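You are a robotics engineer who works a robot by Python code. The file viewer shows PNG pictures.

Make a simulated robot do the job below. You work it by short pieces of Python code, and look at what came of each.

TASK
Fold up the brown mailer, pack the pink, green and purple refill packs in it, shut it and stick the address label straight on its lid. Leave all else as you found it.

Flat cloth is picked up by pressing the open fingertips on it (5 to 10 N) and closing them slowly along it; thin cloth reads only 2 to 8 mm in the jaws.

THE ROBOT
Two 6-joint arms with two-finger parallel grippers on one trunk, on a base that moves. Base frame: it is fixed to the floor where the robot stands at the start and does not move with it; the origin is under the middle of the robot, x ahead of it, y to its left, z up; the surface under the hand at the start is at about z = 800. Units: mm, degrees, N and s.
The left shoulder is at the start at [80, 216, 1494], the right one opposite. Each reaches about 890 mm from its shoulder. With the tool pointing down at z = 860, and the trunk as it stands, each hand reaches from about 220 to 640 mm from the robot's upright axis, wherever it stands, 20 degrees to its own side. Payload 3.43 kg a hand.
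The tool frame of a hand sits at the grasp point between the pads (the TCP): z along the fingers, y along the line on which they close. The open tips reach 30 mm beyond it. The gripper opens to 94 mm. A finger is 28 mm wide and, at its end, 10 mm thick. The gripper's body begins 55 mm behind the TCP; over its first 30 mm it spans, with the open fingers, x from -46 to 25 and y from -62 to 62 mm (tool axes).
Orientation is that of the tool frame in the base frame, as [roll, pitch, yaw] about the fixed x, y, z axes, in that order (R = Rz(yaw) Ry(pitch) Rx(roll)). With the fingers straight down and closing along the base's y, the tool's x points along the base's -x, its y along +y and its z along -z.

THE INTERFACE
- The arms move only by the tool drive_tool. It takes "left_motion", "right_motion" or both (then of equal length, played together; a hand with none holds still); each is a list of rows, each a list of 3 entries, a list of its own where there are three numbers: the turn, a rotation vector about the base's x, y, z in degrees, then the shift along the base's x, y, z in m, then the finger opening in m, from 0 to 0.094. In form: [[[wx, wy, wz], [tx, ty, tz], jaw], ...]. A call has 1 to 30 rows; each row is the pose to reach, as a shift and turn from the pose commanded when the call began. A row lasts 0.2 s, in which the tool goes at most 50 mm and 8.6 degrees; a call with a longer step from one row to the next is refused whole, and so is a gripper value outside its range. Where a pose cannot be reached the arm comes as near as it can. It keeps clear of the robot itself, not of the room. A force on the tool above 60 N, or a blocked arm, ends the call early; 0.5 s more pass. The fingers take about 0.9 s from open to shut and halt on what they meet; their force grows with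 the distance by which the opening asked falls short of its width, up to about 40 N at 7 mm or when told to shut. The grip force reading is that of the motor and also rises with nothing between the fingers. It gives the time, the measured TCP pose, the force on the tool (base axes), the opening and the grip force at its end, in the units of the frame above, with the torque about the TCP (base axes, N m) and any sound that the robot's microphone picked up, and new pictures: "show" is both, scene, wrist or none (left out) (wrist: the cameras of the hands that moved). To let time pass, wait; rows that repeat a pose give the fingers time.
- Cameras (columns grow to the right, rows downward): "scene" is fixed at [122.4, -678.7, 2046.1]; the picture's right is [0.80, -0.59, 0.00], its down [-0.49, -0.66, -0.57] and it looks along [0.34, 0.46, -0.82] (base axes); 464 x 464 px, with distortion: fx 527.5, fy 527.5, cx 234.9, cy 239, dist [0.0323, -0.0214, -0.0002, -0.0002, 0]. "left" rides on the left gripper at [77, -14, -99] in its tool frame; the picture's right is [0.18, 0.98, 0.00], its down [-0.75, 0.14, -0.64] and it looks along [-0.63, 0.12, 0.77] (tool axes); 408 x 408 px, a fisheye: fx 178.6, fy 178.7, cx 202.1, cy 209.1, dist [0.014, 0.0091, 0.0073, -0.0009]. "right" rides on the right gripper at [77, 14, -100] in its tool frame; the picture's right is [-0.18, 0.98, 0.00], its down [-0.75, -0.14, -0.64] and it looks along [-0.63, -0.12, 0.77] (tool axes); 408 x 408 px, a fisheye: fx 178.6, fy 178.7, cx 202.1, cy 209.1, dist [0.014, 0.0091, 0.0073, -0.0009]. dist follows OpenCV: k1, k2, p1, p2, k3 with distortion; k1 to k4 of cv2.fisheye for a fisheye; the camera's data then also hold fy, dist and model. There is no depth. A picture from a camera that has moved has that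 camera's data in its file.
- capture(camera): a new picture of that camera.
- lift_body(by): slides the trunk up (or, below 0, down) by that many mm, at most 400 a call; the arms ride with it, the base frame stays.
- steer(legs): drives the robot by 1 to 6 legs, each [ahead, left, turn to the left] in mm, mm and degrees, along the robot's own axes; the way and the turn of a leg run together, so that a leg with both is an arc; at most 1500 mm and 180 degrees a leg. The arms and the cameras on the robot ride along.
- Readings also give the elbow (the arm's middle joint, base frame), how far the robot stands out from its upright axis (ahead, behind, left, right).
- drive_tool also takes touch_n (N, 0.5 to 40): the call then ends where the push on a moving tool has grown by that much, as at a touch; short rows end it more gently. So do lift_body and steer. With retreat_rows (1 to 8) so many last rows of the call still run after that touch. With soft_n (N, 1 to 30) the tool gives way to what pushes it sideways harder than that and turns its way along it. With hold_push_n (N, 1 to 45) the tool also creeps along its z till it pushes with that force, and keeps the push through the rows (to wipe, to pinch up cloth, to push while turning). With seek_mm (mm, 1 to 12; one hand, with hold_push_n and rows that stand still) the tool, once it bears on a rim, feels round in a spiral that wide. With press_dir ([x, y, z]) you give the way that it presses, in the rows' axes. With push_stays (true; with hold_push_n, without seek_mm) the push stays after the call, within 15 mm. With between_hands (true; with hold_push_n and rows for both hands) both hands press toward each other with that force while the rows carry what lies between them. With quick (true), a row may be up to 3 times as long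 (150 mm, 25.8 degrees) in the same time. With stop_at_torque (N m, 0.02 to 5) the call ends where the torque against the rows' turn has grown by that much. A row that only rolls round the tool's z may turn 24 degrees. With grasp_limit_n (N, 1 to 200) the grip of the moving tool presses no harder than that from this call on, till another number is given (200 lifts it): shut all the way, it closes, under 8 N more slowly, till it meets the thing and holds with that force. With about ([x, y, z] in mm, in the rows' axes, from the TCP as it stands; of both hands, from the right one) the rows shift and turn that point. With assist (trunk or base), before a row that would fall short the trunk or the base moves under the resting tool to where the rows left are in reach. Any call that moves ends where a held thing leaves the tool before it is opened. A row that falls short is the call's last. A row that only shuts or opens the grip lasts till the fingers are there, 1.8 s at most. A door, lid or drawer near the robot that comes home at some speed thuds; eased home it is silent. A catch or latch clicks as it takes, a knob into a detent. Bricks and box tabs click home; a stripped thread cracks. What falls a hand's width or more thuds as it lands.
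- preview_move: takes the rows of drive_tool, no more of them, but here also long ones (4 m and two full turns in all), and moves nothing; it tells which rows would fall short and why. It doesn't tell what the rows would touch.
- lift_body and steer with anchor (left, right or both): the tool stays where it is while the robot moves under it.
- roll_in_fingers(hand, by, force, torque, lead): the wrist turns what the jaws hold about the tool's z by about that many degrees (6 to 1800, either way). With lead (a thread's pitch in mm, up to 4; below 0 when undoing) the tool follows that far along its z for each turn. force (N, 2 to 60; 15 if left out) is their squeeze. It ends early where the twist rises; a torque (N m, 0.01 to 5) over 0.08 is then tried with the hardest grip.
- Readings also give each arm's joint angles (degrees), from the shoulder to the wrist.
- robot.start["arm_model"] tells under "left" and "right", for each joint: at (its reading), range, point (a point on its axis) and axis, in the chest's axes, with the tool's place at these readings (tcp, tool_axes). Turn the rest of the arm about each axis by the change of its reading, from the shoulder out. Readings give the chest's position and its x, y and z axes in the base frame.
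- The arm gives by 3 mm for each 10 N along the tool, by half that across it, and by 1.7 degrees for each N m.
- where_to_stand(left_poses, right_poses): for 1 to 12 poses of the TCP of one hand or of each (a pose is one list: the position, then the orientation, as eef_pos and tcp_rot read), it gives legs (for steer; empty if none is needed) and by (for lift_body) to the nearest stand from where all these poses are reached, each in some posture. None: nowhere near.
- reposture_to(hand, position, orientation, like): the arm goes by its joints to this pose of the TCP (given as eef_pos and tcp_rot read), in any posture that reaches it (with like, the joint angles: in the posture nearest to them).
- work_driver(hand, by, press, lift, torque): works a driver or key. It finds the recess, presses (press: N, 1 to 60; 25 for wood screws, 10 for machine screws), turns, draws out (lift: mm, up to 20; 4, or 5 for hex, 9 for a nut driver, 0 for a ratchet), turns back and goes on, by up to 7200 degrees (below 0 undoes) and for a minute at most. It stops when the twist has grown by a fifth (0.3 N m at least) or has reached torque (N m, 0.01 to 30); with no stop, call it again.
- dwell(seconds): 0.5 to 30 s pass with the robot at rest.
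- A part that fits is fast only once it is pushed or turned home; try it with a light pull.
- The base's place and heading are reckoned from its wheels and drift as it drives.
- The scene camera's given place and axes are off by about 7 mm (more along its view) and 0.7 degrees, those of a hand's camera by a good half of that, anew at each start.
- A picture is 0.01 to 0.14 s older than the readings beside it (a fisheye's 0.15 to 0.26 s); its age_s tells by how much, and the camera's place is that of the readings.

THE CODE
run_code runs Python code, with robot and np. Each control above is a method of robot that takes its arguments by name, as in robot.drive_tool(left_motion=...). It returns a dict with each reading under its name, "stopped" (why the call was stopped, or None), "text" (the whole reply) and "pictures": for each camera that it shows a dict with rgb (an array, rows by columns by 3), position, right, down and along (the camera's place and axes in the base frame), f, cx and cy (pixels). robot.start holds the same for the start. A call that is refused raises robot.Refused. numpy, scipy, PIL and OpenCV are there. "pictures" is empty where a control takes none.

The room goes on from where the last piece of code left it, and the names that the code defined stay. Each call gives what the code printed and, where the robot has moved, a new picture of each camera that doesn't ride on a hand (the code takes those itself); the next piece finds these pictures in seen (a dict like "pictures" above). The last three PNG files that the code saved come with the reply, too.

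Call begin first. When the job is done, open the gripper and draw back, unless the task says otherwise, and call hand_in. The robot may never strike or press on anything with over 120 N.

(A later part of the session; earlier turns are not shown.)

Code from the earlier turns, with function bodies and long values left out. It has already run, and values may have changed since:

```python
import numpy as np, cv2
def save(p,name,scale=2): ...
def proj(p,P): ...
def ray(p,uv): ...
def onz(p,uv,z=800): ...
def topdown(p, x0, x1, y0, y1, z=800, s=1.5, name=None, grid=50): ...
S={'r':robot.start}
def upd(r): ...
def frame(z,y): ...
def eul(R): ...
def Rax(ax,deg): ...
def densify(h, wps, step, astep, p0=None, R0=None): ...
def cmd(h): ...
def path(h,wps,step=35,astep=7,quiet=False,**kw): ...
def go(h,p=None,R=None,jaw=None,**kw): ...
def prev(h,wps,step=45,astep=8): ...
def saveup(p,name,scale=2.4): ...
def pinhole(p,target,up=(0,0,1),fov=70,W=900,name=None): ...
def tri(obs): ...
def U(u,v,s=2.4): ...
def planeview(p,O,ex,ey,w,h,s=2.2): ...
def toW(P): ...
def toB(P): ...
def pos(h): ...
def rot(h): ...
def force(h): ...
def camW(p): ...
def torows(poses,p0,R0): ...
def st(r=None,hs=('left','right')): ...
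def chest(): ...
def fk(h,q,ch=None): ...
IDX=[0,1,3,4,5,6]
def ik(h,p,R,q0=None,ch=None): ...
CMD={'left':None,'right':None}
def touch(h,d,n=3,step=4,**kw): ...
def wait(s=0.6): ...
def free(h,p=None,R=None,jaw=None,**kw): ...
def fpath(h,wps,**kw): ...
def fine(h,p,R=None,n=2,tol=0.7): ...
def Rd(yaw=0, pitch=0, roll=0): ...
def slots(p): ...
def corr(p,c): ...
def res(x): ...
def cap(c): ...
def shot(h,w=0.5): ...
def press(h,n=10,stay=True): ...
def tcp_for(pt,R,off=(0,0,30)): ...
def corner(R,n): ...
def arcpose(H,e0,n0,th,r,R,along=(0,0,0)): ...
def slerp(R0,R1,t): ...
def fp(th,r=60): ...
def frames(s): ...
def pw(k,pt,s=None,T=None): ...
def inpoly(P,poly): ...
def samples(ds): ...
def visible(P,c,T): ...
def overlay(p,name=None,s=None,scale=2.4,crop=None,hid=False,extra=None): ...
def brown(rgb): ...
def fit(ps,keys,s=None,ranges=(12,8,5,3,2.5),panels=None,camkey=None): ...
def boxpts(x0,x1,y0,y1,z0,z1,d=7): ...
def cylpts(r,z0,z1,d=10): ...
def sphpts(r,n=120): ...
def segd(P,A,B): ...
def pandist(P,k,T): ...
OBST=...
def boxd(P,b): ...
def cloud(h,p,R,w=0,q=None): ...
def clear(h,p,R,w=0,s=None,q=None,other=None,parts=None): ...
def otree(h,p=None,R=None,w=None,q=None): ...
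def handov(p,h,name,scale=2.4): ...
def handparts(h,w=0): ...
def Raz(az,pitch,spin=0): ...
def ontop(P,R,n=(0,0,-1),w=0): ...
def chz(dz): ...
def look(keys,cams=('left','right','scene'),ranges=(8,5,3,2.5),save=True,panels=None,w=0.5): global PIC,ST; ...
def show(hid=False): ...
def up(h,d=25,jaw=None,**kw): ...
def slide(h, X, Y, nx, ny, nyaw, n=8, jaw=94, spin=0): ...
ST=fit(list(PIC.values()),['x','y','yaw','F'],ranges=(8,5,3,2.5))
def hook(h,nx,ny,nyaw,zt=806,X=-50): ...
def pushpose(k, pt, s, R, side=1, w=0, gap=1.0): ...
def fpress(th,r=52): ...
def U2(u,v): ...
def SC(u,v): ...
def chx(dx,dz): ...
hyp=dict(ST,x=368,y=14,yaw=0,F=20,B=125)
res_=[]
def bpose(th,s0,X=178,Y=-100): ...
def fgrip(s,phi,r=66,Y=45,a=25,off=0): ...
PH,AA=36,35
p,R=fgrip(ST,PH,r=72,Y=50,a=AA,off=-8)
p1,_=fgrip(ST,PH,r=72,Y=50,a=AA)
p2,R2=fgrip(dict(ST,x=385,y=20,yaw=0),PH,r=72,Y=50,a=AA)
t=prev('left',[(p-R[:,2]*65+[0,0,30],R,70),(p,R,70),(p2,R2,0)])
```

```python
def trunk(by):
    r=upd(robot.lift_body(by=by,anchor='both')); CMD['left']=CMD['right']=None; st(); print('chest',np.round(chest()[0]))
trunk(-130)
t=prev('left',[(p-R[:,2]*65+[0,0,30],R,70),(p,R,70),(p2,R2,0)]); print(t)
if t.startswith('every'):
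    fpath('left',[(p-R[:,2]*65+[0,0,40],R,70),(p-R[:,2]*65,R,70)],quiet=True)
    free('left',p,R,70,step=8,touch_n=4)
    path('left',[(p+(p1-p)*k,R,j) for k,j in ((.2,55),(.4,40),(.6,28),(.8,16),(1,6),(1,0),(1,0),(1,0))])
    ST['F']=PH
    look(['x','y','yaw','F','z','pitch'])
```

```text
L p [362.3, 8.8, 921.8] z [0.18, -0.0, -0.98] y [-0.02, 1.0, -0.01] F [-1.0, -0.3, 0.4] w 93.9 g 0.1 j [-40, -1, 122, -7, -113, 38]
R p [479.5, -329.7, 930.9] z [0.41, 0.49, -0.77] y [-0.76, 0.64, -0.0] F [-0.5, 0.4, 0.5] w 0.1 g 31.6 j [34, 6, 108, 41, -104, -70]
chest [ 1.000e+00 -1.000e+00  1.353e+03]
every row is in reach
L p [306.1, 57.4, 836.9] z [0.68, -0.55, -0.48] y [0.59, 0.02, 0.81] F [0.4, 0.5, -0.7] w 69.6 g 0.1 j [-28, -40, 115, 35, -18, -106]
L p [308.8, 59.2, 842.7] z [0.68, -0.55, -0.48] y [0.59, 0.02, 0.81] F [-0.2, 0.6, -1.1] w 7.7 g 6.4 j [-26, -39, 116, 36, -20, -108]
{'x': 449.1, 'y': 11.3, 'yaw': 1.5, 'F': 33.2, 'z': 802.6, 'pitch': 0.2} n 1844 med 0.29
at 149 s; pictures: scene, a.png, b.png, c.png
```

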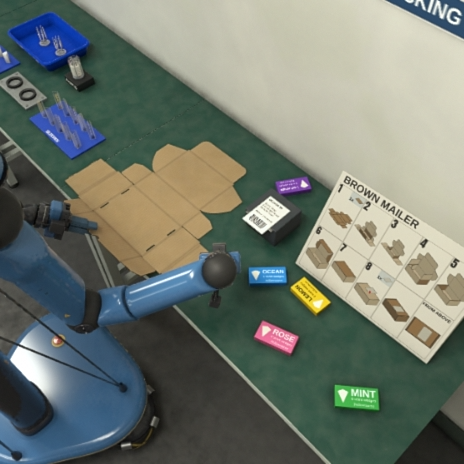

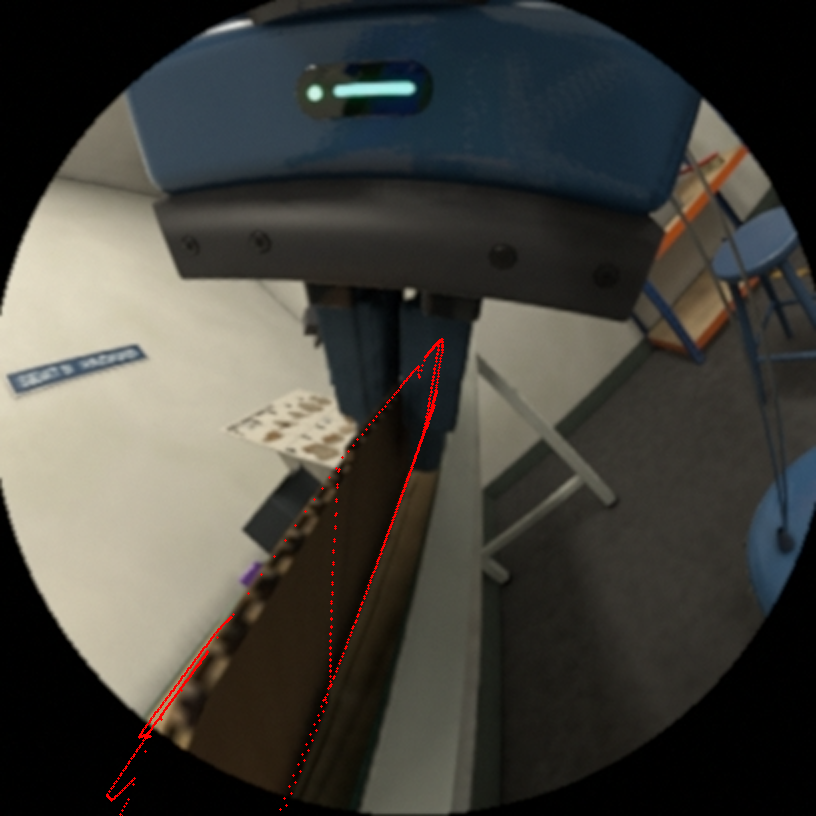

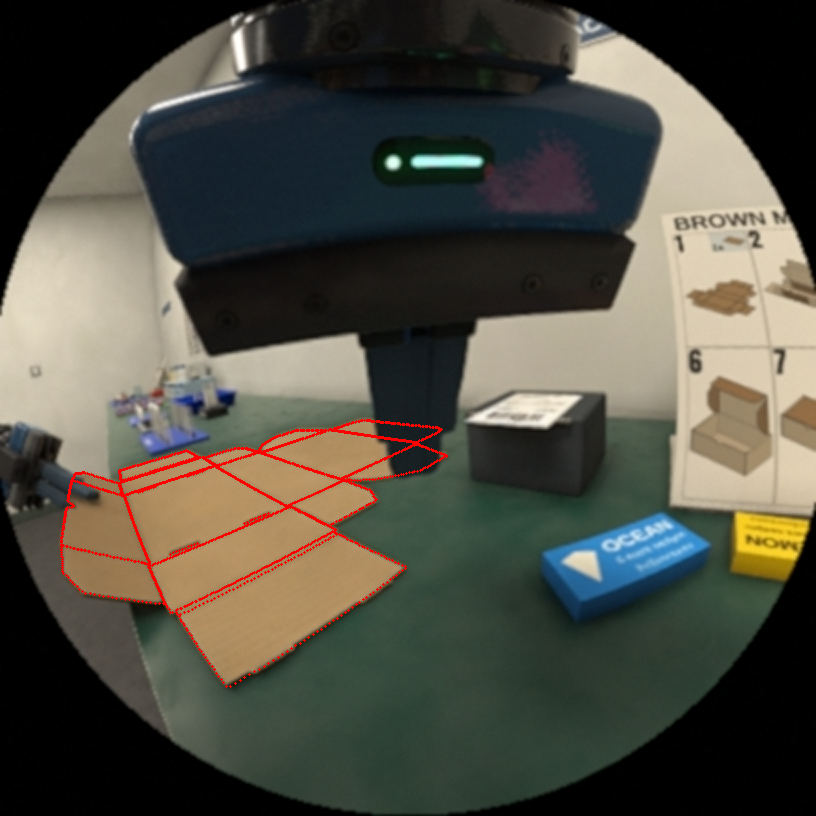

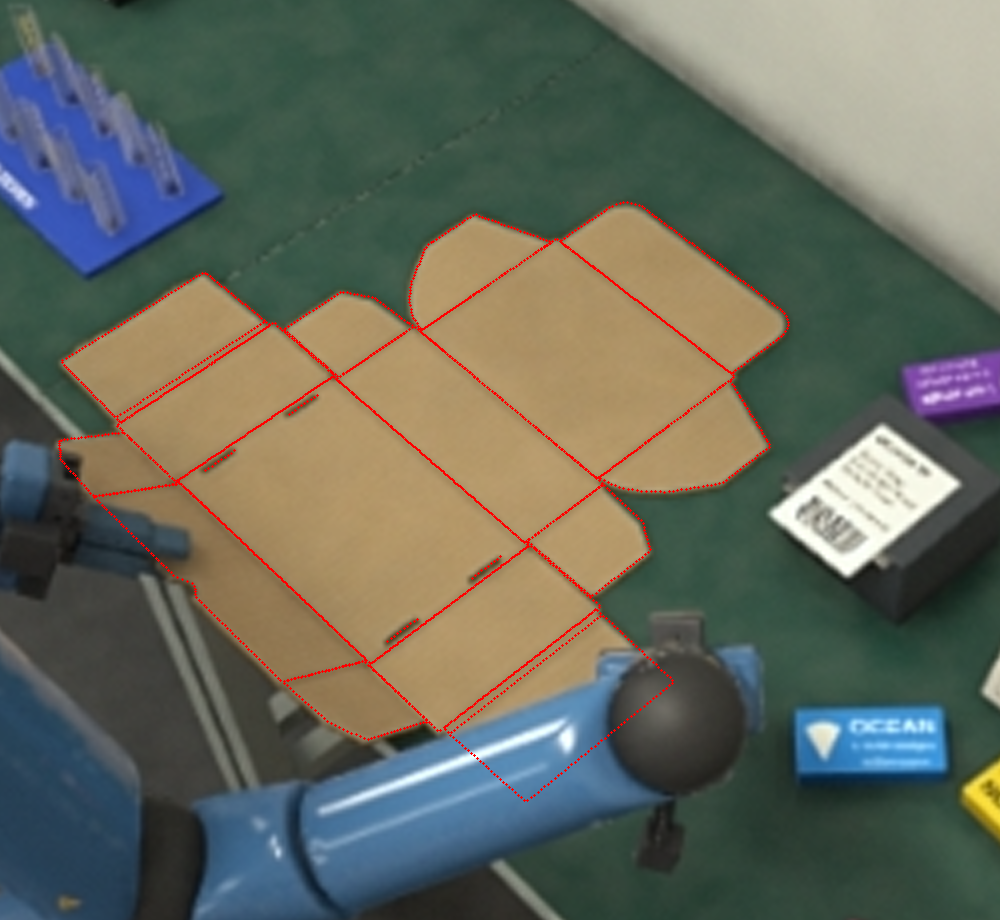

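```python
st(hs=('left',))
def carry(h,nx,ny,nyaw,dz=0,**kw):
    p0,R0=cmd(h); Rz=Rax([0,0,1],nyaw-ST['yaw']); c0=np.array([ST['x'],ST['y'],0]); c1=np.array([nx,ny,dz])
    r=go(h,Rz@(p0-c0)+c1,Rz@R0,step=8,astep=1.5,**kw); ST.update(x=nx,y=ny,yaw=nyaw); return r
carry('left',384,18,0,touch_n=10)
path('left',[(None,None,45)]*3,quiet=True)
p0,R0=cmd('left'); path('left',[(p0-R0[:,2]*55,R0,45),(p0-R0[:,2]*55+[10,0,60],R0,45)],step=12)
ST.update(z=801,pitch=0,F=25)
free('left',[340,60,910],Rd(0,20),0)
look(['x','y','yaw','F'],ranges=(12,8,5,3,2.5))
```

```text
L p [308.8, 59.2, 842.7] z [0.68, -0.55, -0.48] y [0.59, 0.02, 0.81] F [0.2, -0.1, 0.3] w 7.7 g 5.5 j [-26, -39, 116, 36, -20, -108]
L p [247.4, 68.5, 843.0] z [0.66, -0.57, -0.48] y [0.59, 0.01, 0.81] F [0.4, -0.1, -0.5] w 7.6 g 6.2 j [-45, -48, 118, -20, -10, -46]
L p [215.6, 92.9, 866.1] z [0.66, -0.57, -0.48] y [0.59, 0.0, 0.81] F [-1.4, 0.7, -0.2] w 44.7 g 0.0 j [-98, -55, 123, -70, -51, 29]
  stopped: None | left hand out of reach, approached as far as the arm can: row 5 (row 5: the arm can't take that pose from this posture; short by 10.0 mm and 0.0 degrees)
L p [258.8, 82.5, 880.8] z [0.72, -0.31, -0.63] y [0.68, 0.48, 0.55] F [0.2, 0.4, -0.3] w 0.2 g 28.8 j [-67, -46, 130, -44, -52, 17]
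  stopped: None | left hand out of reach, approached as far as the arm can: row 6 (row 6: the arm would meet the robot's body; short by 5.0 mm and 4.0 degrees)
{'x': 392.9, 'y': 26.5, 'yaw': -0.0, 'F': 26.8} n 2279 med 0.42
at 157 s; pictures: scene, a.png, b.png, c.png
```

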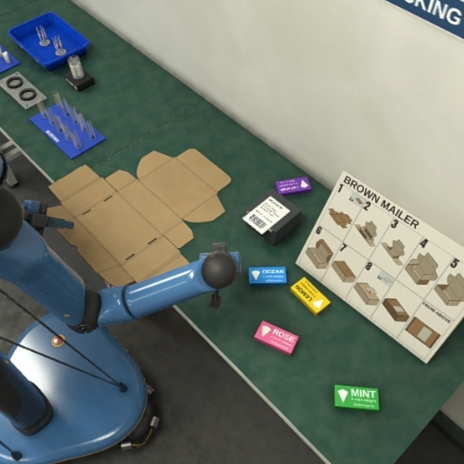

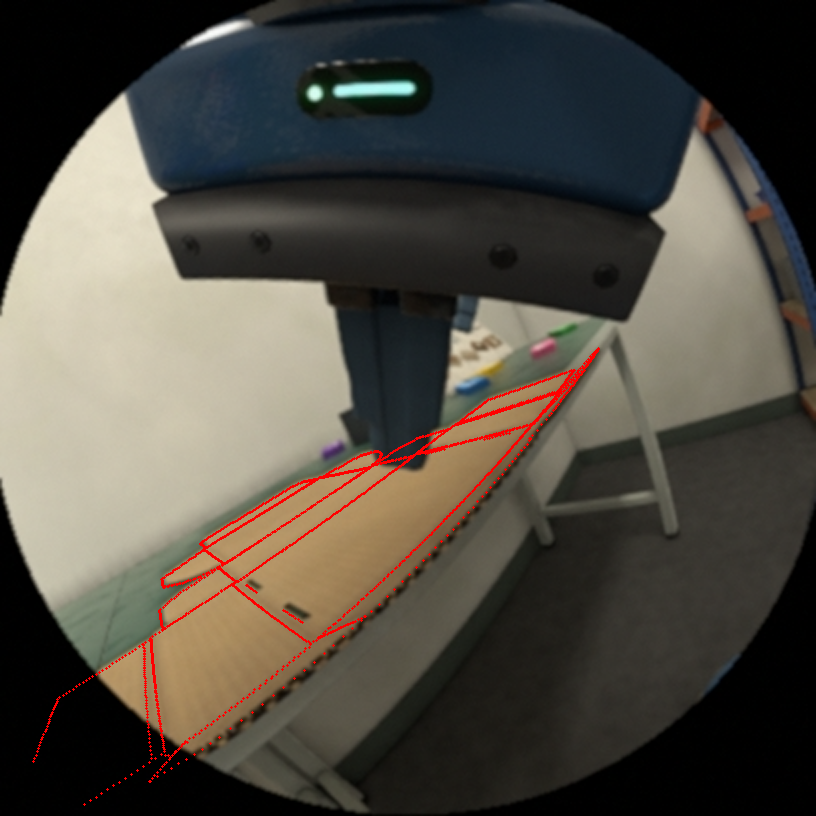

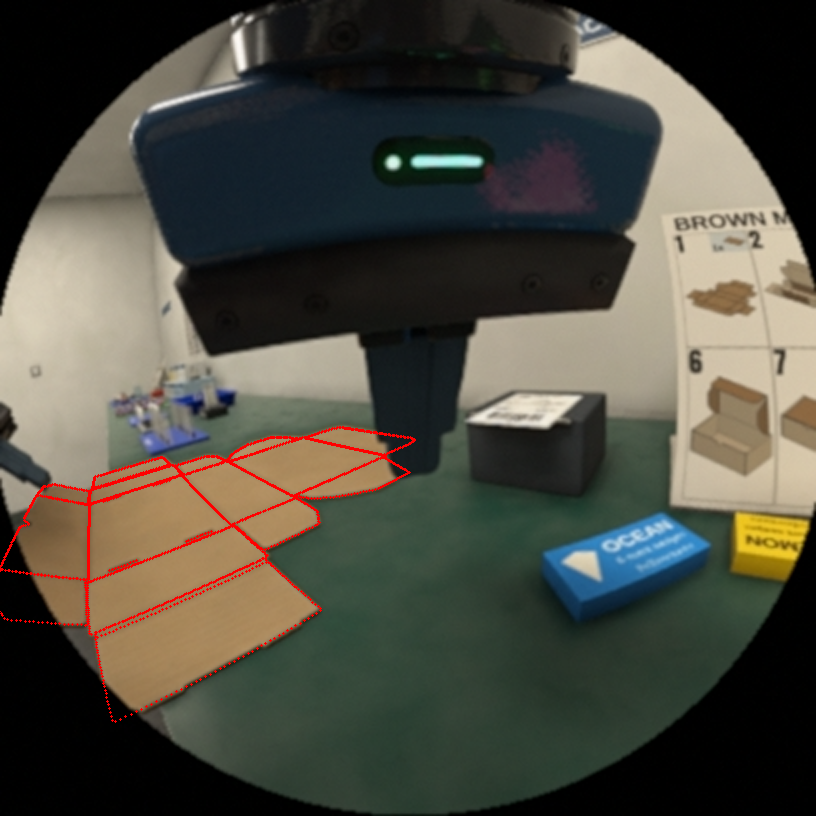

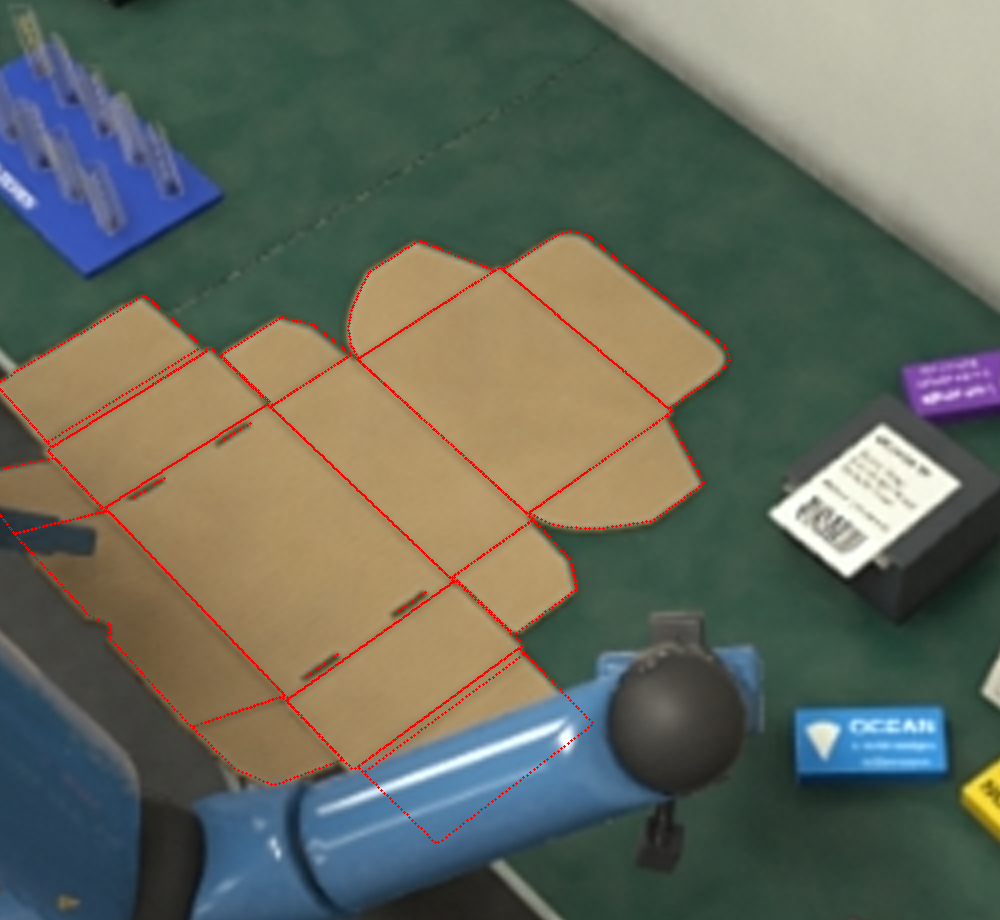

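```python
def chk(h,wps,s=None,other=None,step=20,verbose=True,q0=None,p0=None,R0=None,skip=()):
    poses=densify(h,wps,step,8,p0,R0); q=S['r'][h+'_joint angles'] if q0 is None else q0; worst={}; emax=0; qs=[]
    for p,R,j in poses:
        q,e=ik(h,p,R,q); emax=max(emax,e); qs.append(q[IDX])
        for k,v in clear(h,p,R,j*1000,s,q,other).items():
            if k not in worst or v[1]<worst[k][1]: worst[k]=v
    qs=np.array(qs); print(h,'ikerr',round(emax,1),worst,'qmin',np.round(qs.min(0)).astype(int).tolist(),'qmax',np.round(qs.max(0)).astype(int).tolist())
    return q
CMD['left']=None
wp=[([300,130,890],rot('left'),0),([370,120,900],Raz(-30,30,-20),0),([350,50,880],Raz(-20,25,0),0)]
chk('left',wp); print(prev('left',wp))
fpath('left',wp)
look(['x','y','yaw','F'])
print(onz(PIC['left'],[[0,0]]))
```

```text
left ikerr 0.0 {'body': ('F', 54), 'cam': ('eFL', 69), 'fing': ('F', 27), 'arm': ('eFL', 167)} qmin [-55, -48, 127, -37, -85, -54] qmax [-12, -19, 135, 9, -34, 15]
every row is in reach
L p [351.1, 50.3, 879.9] z [0.39, -0.14, -0.91] y [0.34, 0.94, -0.0] F [0.5, 0.4, 0.3] w 0.2 g 29.1 j [-36, -19, 127, -7, -85, 15]
{'x': 393.1, 'y': 26.9, 'yaw': -0.1, 'F': 25.2} n 2207 med 0.29
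[[186.93030347 -63.97407196 800.        ]]
at 161 s; pictures: scene, a.png, b.png, c.png
```

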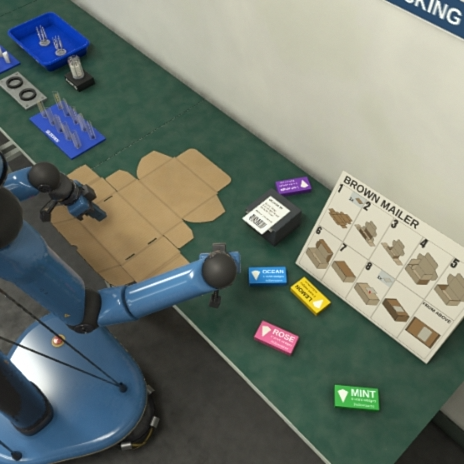

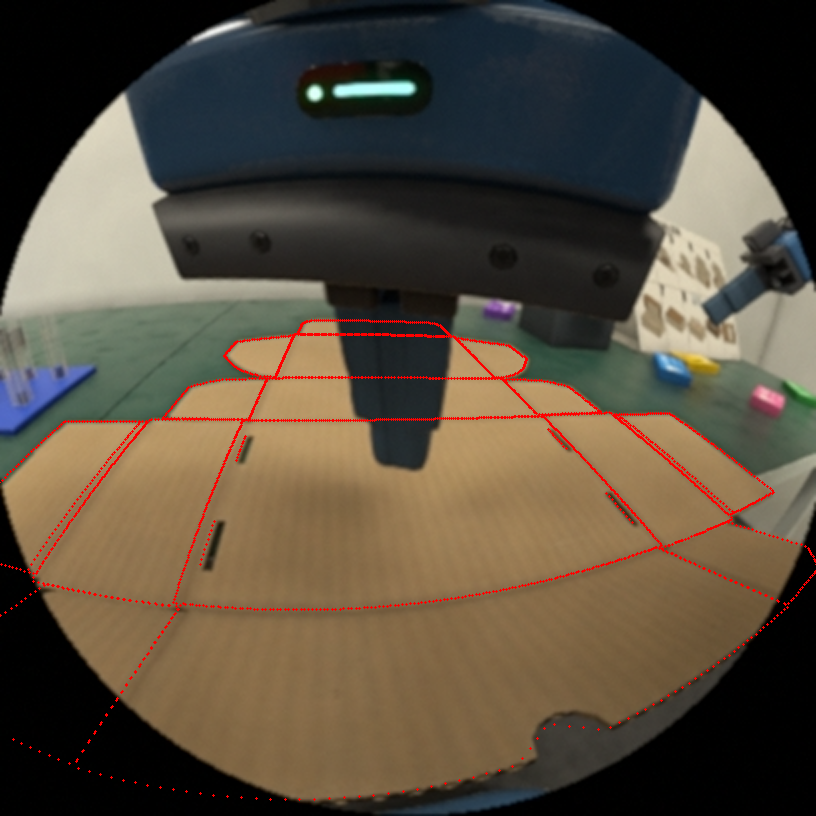

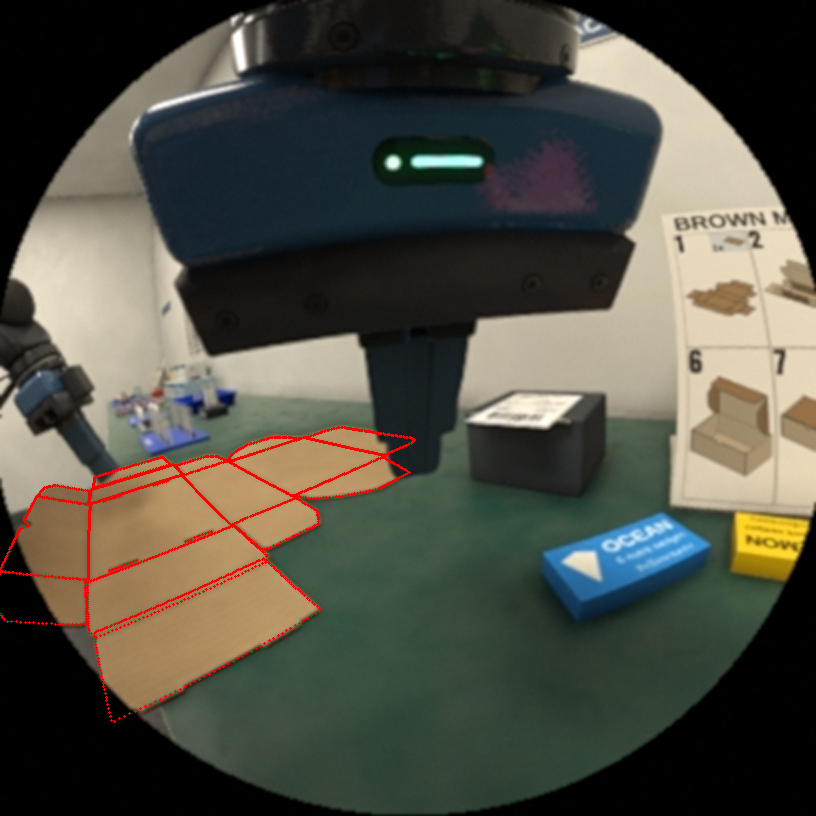

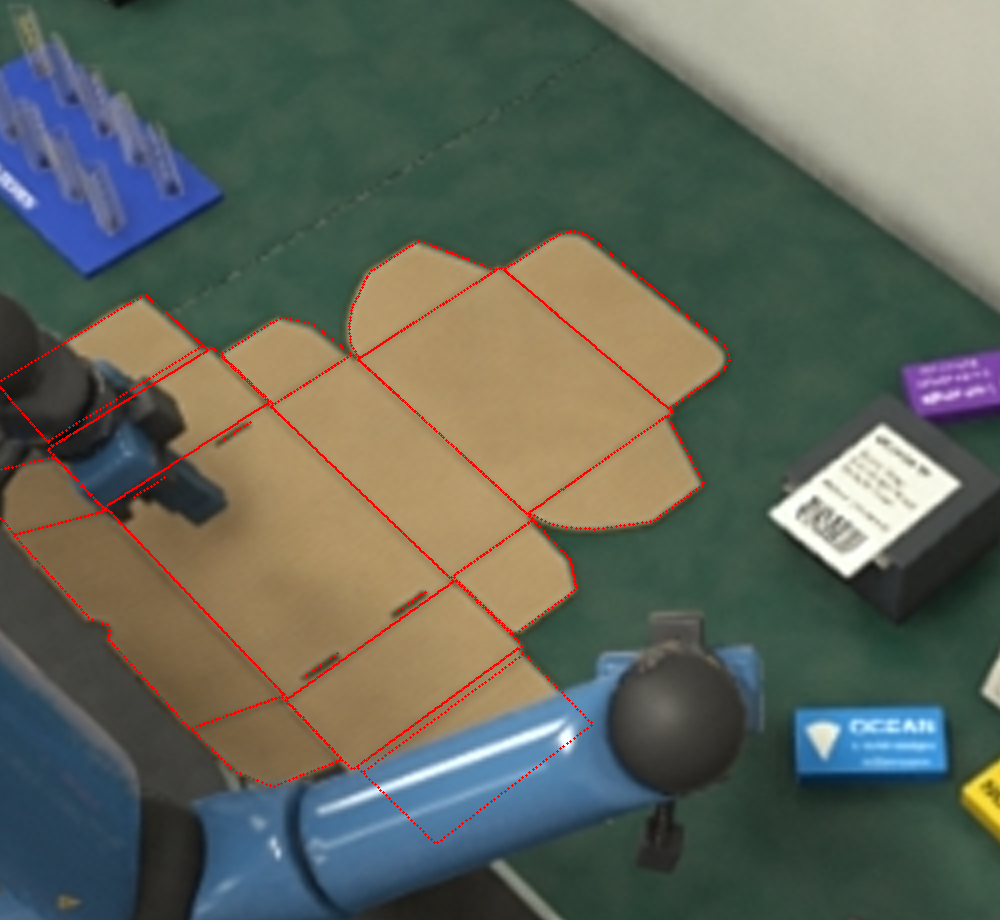

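```python
def bpose(th,s0,X=192,Y=-110):
    s=dict(s0,B=th); az=np.interp(th,[30,90,125],[80,94,94]); pit=np.interp(th,[25,60,100],[76,78,70])
    R=Raz(az+s['yaw'],pit,180); return pushpose('lid',(X,Y),s,R),R,s
q=np.array([20,30,0,60,60,-80,60.])
for th in (24,30,45,70,90,125):
    p,R,s=bpose(th,ST); q,e=ik('right',p,R,q); print(th,np.round(p),np.round(q[IDX]),round(e,1),clear('right',p,R,s=s))
p0_,R0_,_=bpose(24,ST)
stand=p0_+[-8,-85,28]
for sp in (90,-90):
    wp=[([500,-290,950],Raz(65,55,sp),0),([520,-250,930],R0_,0),(stand,R0_,0)]
    chk('right',wp)
```

```text
24 [ 579. -117.  842.] [ 12.  26.  42.  76. -86.  68.] 0.0 {'body': ('table', 8), 'cam': ('label', 55), 'fing': ('WR', 0)}
30 [ 574. -117.  853.] [ 12.  24.  48.  76. -87.  72.] 0.0 {'body': ('eBR', 16), 'cam': ('label', 64), 'fing': ('WR', 0)}
45 [ 557. -117.  877.] [ 12.  21.  57.  76. -93.  76.] 0.0 {'body': ('WR', 20), 'cam': ('WR', 52), 'fing': ('WR', 0)}
70 [ 517. -116.  906.] [  13.   15.   71.   75. -101.   83.] 0.0 {'body': ('WR', 16), 'cam': ('WR', 37), 'fing': ('WR', 0)}
90 [ 479. -112.  926.] [  12.   11.   83.   72. -107.   89.] 0.0 {'body': ('WR', 11), 'cam': ('WR', 36), 'fing': ('WR', 1)}
125 [ 411. -106.  922.] [  13.   -1.   97.   71. -109.   91.] 0.0 {'body': ('WR', 8), 'cam': ('WR', 78), 'fing': ('WR', 1)}
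right ikerr 0.0 {'body': ('label', 18), 'cam': ('label', 75), 'fing': ('table', 49), 'arm': ('ocean', 54)} qmin [22, 7, 46, 42, -111, -63] qmax [34, 27, 106, 75, -97, 84]
right ikerr 257.9 {'body': ('label', 18), 'cam': ('label', 75), 'fing': ('table', 49), 'arm': ('ocean', 54)} qmin [19, 5, 46, -107, -107, -172] qmax [35, 27, 116, 59, 106, -78]
at 161 s; pictures: none, as the robot has not moved
```

```python
stand=p0_+[-14,-75,28]
wp=[([500,-290,950],Raz(65,55,90),0),([520,-250,930],R0_,0),(stand,R0_,0)]
print(prev('right',wp)); fpath('right',wp)
Rs=Raz(-25,33,0)
def tilted(s,t):
    # see-saw about the bench edge
    d=s['x']-349; return dict(s,pitch=-t,x=349+d*np.cos(np.radians(t)),z=801+d*np.sin(np.radians(t)))
S_flat=dict(ST)
def seepose(t):
    s=tilted(S_flat,t); return (pushpose('base',(-70,0),s,Rs,-1),Rs,0)
p,_,_=seepose(0)
print(clear('left',p,Rs),prev('left',[(p+[0,0,10],Rs,0),seepose(22)]))
free('left',p+[0,0,10],Rs,0,step=15); fine('left',p+[0,0,4],Rs)
path('left',[seepose(t) for t in (0,4,8,12)],step=1.5); wait(1); st()
ST=tilted(S_flat,8)
look(['x','y','yaw','z','pitch','B','F'],ranges=(12,8,5,3,2.5))
```

```text
every row is in reach
R p [564.9, -192.1, 869.7] z [0.17, 0.96, -0.24] y [0.98, -0.18, 0.0] F [-0.7, 0.2, 0.8] w 0.1 g 30.8 j [21, 24, 50, 74, -96, 72]
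{'body': ('F', 34), 'cam': ('F', 43), 'fing': ('F', 1)} every row is in reach
L p [318.3, 29.0, 844.5] z [0.5, -0.23, -0.84] y [0.42, 0.91, 0.01] F [-0.1, -0.9, -0.6] w 0.2 g 28.5 j [-46, -26, 123, -13, -66, 23]
L p [318.0, 29.0, 839.3] z [0.49, -0.23, -0.84] y [0.42, 0.91, -0.0] F [0.3, -0.5, -0.3] w 0.2 g 29.2 j [-46, -26, 122, -12, -66, 23]
L p [315.8, 25.7, 830.3] z [0.49, -0.23, -0.84] y [0.42, 0.91, 0.0] F [0.0, 2.4, 3.2] w 0.2 g 29.5 j [-47, -25, 121, -13, -65, 25]
L p [315.8, 25.4, 830.5] z [0.49, -0.23, -0.84] y [0.42, 0.91, 0.0] F [-0.1, 2.8, 4.3] w 0.2 g 28.6 j [-47, -25, 121, -13, -65, 25]
R p [564.7, -192.0, 869.9] z [0.17, 0.96, -0.24] y [0.98, -0.18, 0.0] F [-0.1, 0.4, -0.8] w 0.1 g 31.6 j [21, 24, 50, 74, -96, 72]
{'x': 388.2, 'y': 26.0, 'yaw': -0.0, 'z': 808.7, 'pitch': -9.4, 'B': -2.3, 'F': 26.2} n 1974 med 0.32
at 174 s; pictures: scene, a.png, b.png, c.png
```

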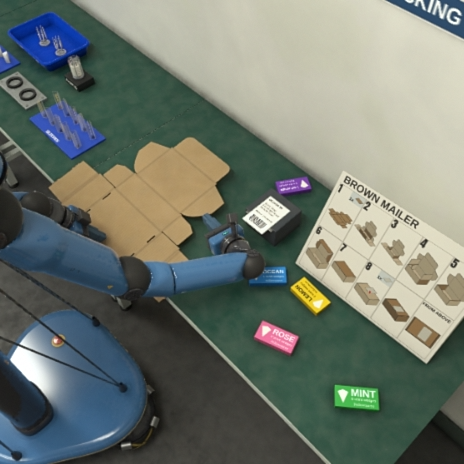

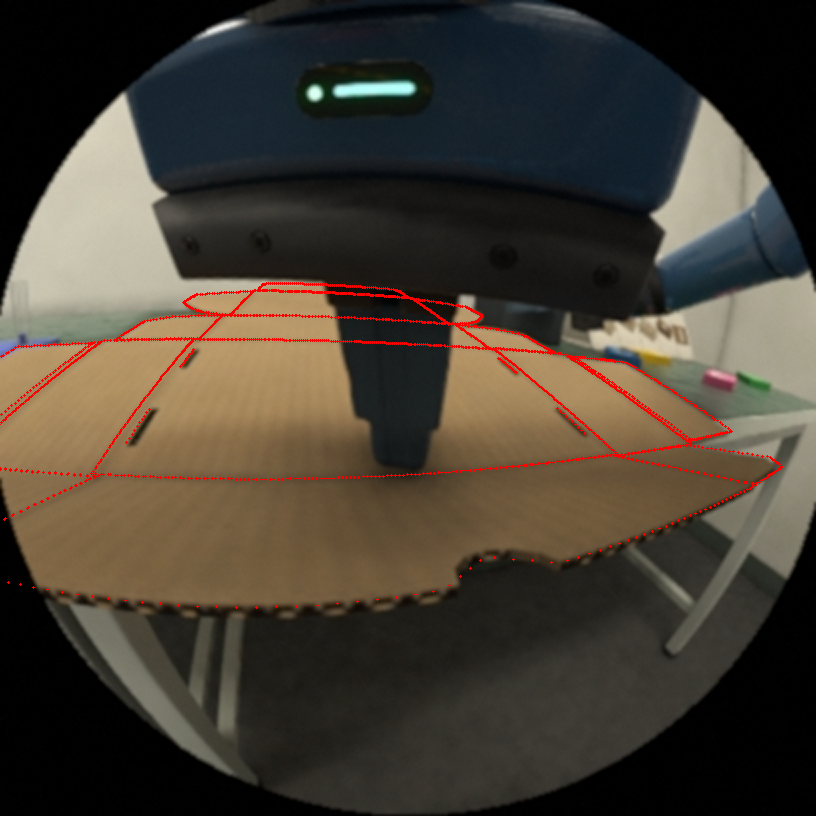

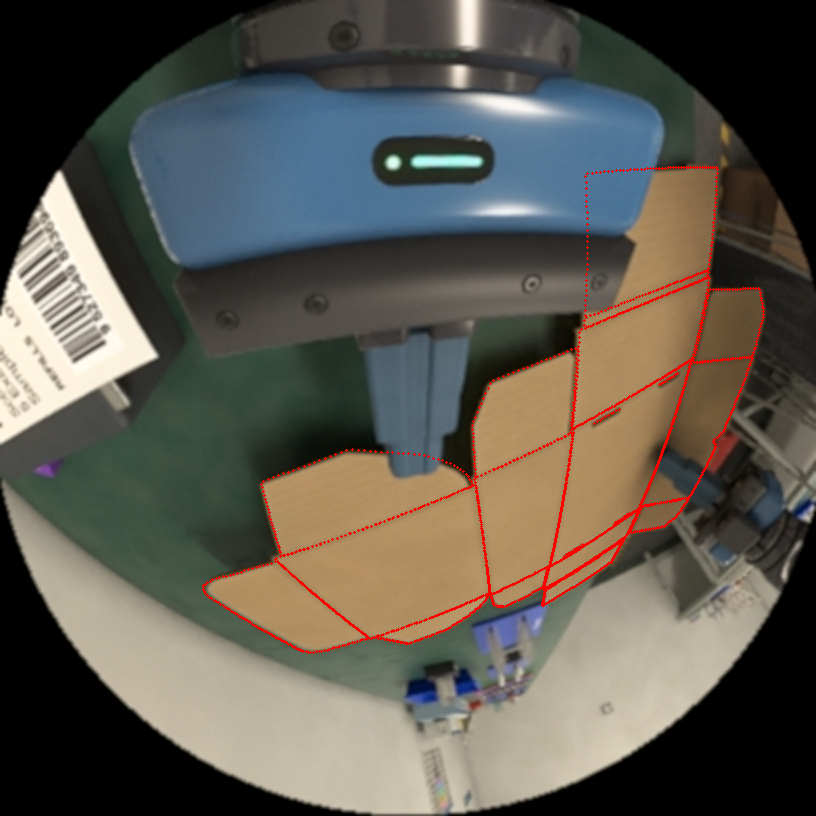

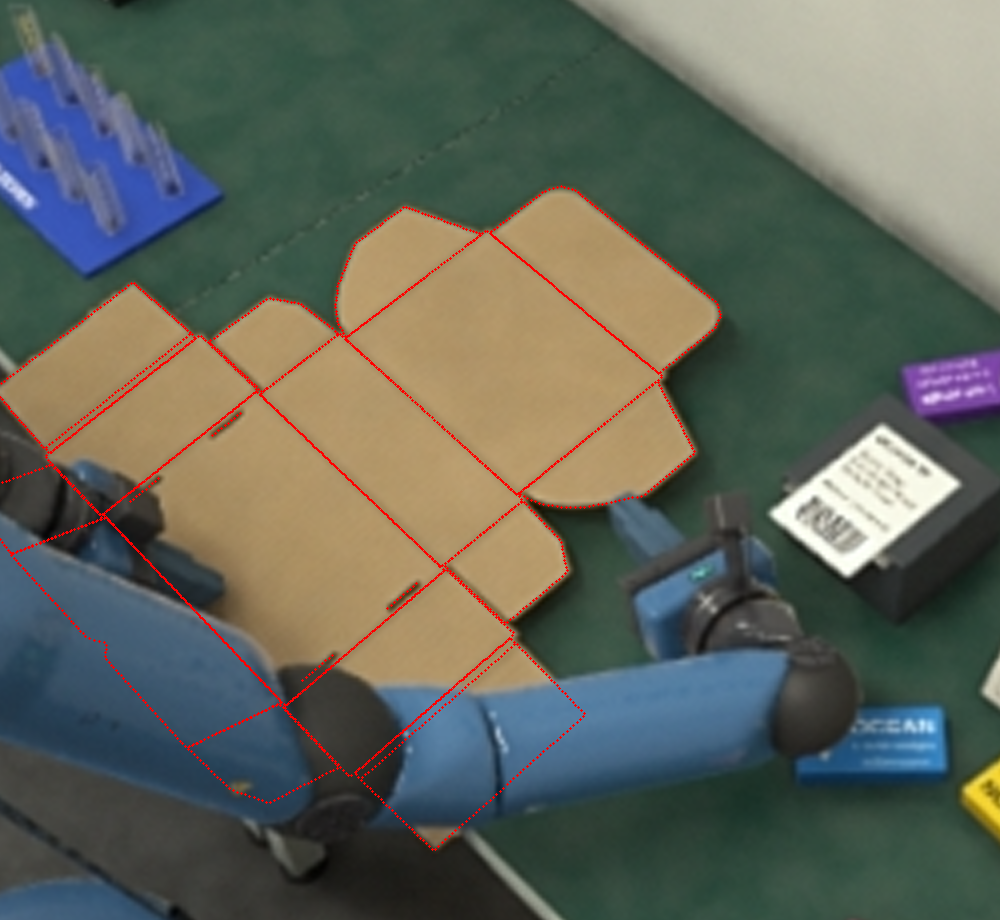

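```python
path('left',[seepose(t) for t in (16,20,24)],step=1.2); wait(1); st(hs=('left',))
ST.update(tilted(dict(S_flat,x=389),20)); ST['B']=-2
look(['x','y','yaw','z','pitch','B','F'],ranges=(12,8,5,3,2.5))
print(pw('WR',(192,-160)),pw('WR',(192,-110)))
p0_,R0_,_=bpose(25,dict(S_flat,x=ST['x']-2))
print(p0_,clear('right',p0_,R0_),clear('right',p0_+[-14,-75,12],R0_))
```

```text
L p [316.0, 22.7, 825.7] z [0.49, -0.23, -0.84] y [0.42, 0.91, 0.0] F [-0.0, 2.3, 3.7] w 0.2 g 28.9 j [-48, -25, 120, -14, -65, 26]
L p [316.0, 22.7, 825.6] z [0.49, -0.23, -0.84] y [0.42, 0.91, 0.0] F [0.3, 1.4, 4.1] w 0.2 g 28.6 j [-48, -25, 120, -14, -65, 26]
{'x': 385.2, 'y': 25.9, 'yaw': 0.4, 'z': 816.8, 'pitch': -21.0, 'B': -3.0, 'F': 27.8} n 1794 med 0.3
[ 567.64256171 -132.91180868  879.70536622] [567.31018348 -82.91291345 879.70536622]
[ 568.34682475 -117.31509978  843.81823953] {'body': ('eBR', 4), 'cam': ('WR', 58), 'fing': ('WR', 15)} {'body': ('ocean', 20), 'cam': ('label', 82), 'fing': ('WR', 32)}
at 177 s; pictures: scene, a.png, b.png, c.png
```

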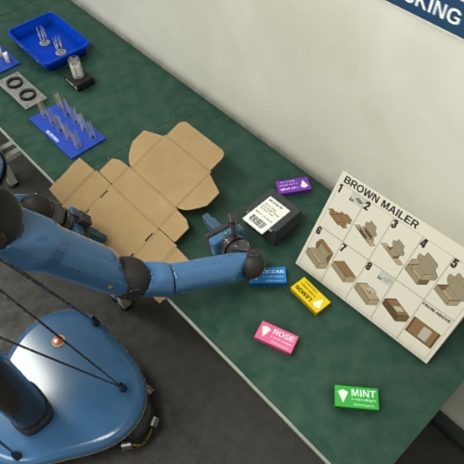

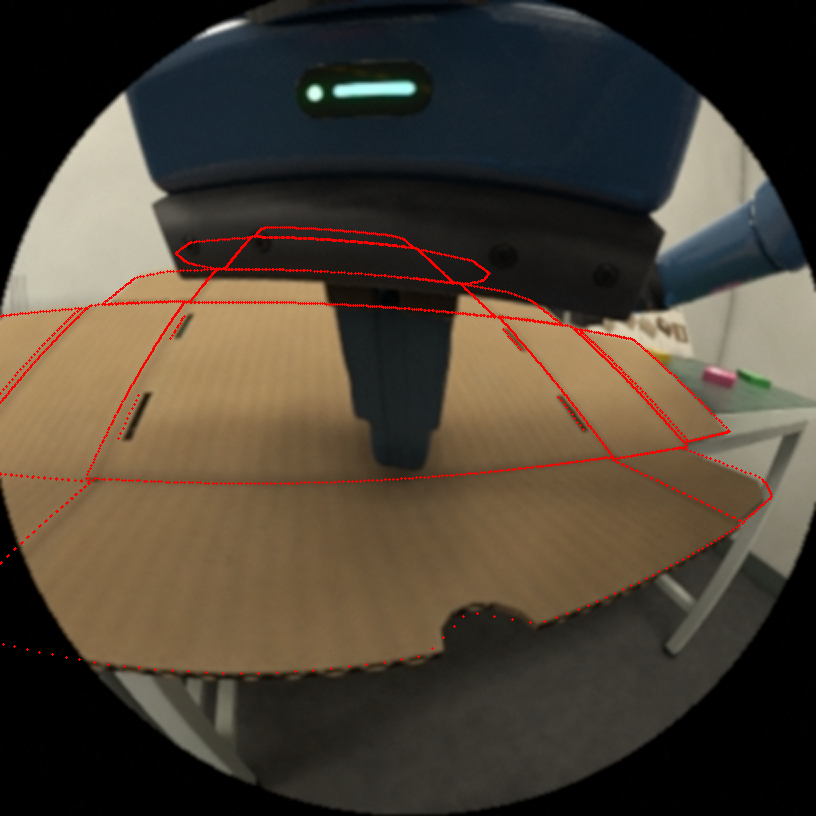

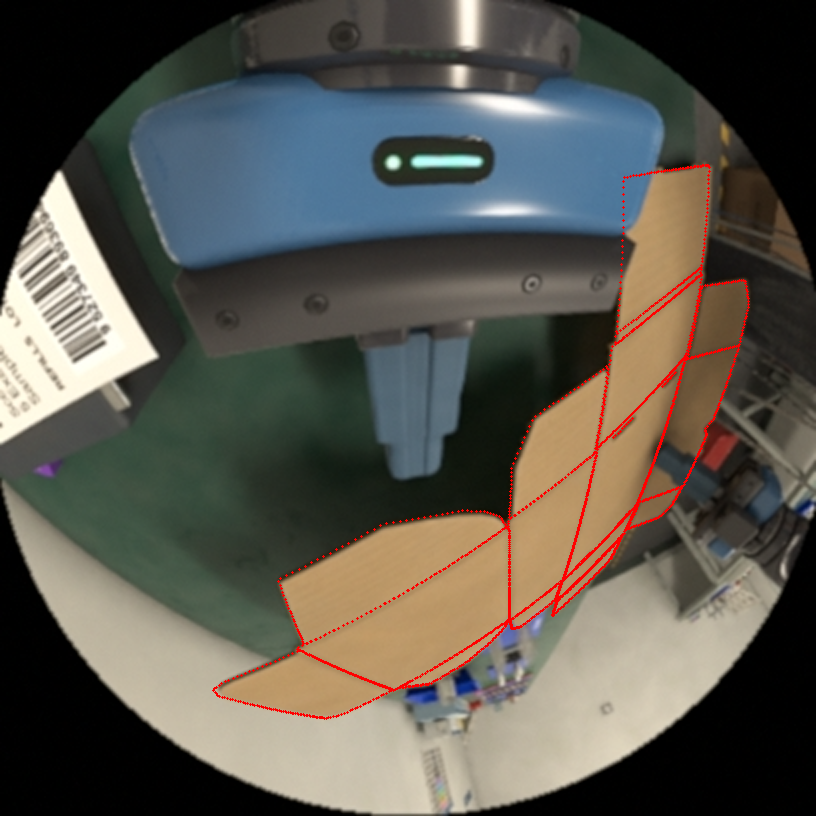

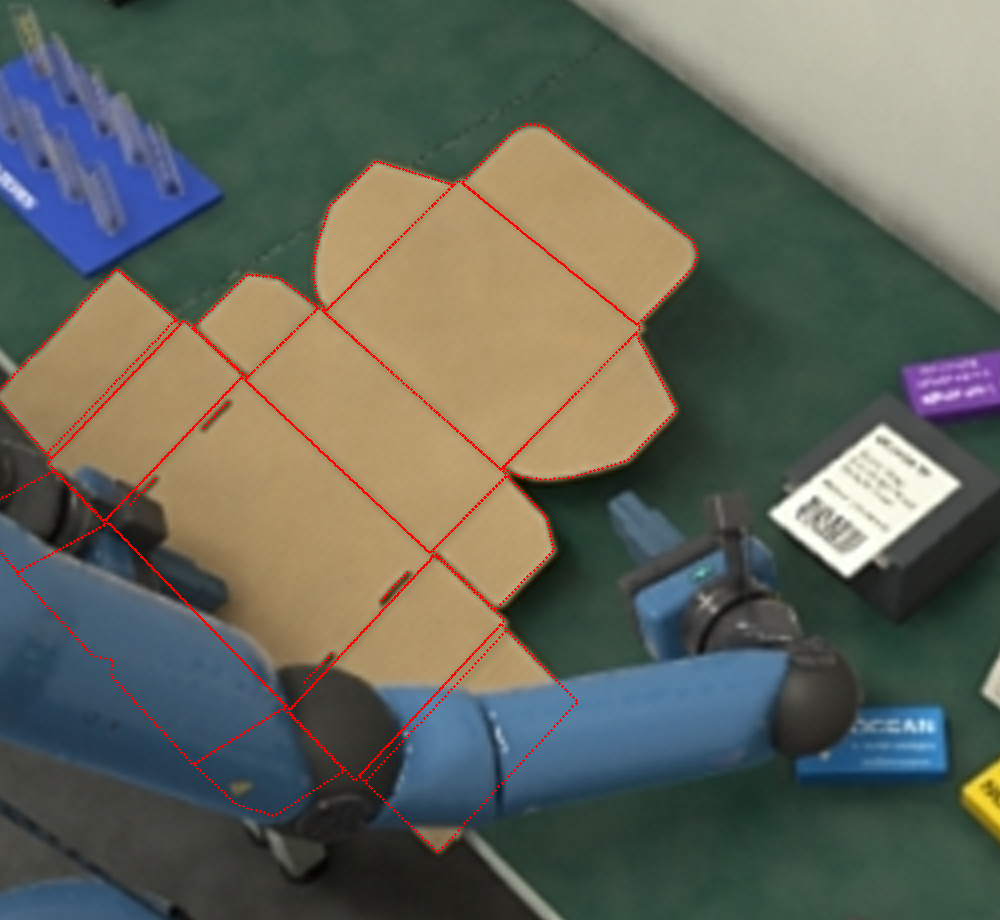

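```python
pin=np.array([573,-119,849.])
fpath('right',[(pin+[-12,-68,8],R0_,0),(pin,R0_,0)],step=10,touch_n=4)
path('left',[seepose(t) for t in (16,8,0)]+[(seepose(0)[0]+[0,0,25],None,None)],step=2.5,quiet=True)
ST.update(tilted(dict(S_flat,x=387.5,y=26),16))
look(['x','y','yaw','z','pitch','B','F','WR'],ranges=(12,8,5,3,2.5)); st()
flat=dict(ST,x=349+(ST['x']-349)/np.cos(np.radians(ST['pitch'])),z=801,pitch=0)
for az,pit in ((-15,52),(-20,54),(-25,55)):
    Rh=Raz(az,pit,90); ph=ontop(pw('base',(3,0),flat)+[0,0,1],Rh); q,e=ik('left',ph,Rh)
    print(az,pit,np.round(q[IDX]),e,clear('left',ph,Rh,s=dict(flat,B=125),q=q),clear('left',ph,Rh,s=dict(flat,B=60),parts=('body',)))
```

```text
R p [572.0, -120.8, 849.5] z [0.17, 0.96, -0.24] y [0.99, -0.17, 0.0] F [1.0, -0.0, -0.7] w 0.1 g 30.9 j [12, 24, 47, 76, -88, 71]
{'x': 385.1, 'y': 24.5, 'yaw': 0.4, 'z': 816.0, 'pitch': -17.2, 'B': -2.1, 'F': 27.2, 'WR': 4.8} n 1842 med 0.33
L p [318.9, 30.1, 860.4] z [0.49, -0.23, -0.84] y [0.42, 0.91, -0.0] F [-0.2, 0.6, 0.0] w 0.2 g 29.3 j [-45, -26, 126, -12, -70, 22]
R p [572.2, -120.9, 849.2] z [0.17, 0.96, -0.24] y [0.99, -0.17, 0.0] F [-0.1, -0.7, -0.1] w 0.1 g 30.8 j [12, 24, 47, 76, -88, 70]
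-15 52 [-47. -24. 111. -36. -45. -42.] 2.989389450358946e-13 {'body': ('F', 1), 'cam': ('F', 44), 'fing': ('base', 1), 'arm': ('T', 66)} {'body': ('F', 1)}
-20 54 [-44. -26. 111. -32. -38. -49.] 3.32151085493046e-13 {'body': ('F', 0), 'cam': ('F', 44), 'fing': ('base', 1), 'arm': ('T', 70)} {'body': ('F', 0)}
-25 55 [-39. -27. 111. -23. -31. -62.] 1.441630729511401e-12 {'body': ('F', 1), 'cam': ('WL', 40), 'fing': ('base', 1), 'arm': ('F', 67)} {'body': ('F', 1)}
at 185 s; pictures: scene, a.png, b.png, c.png
```

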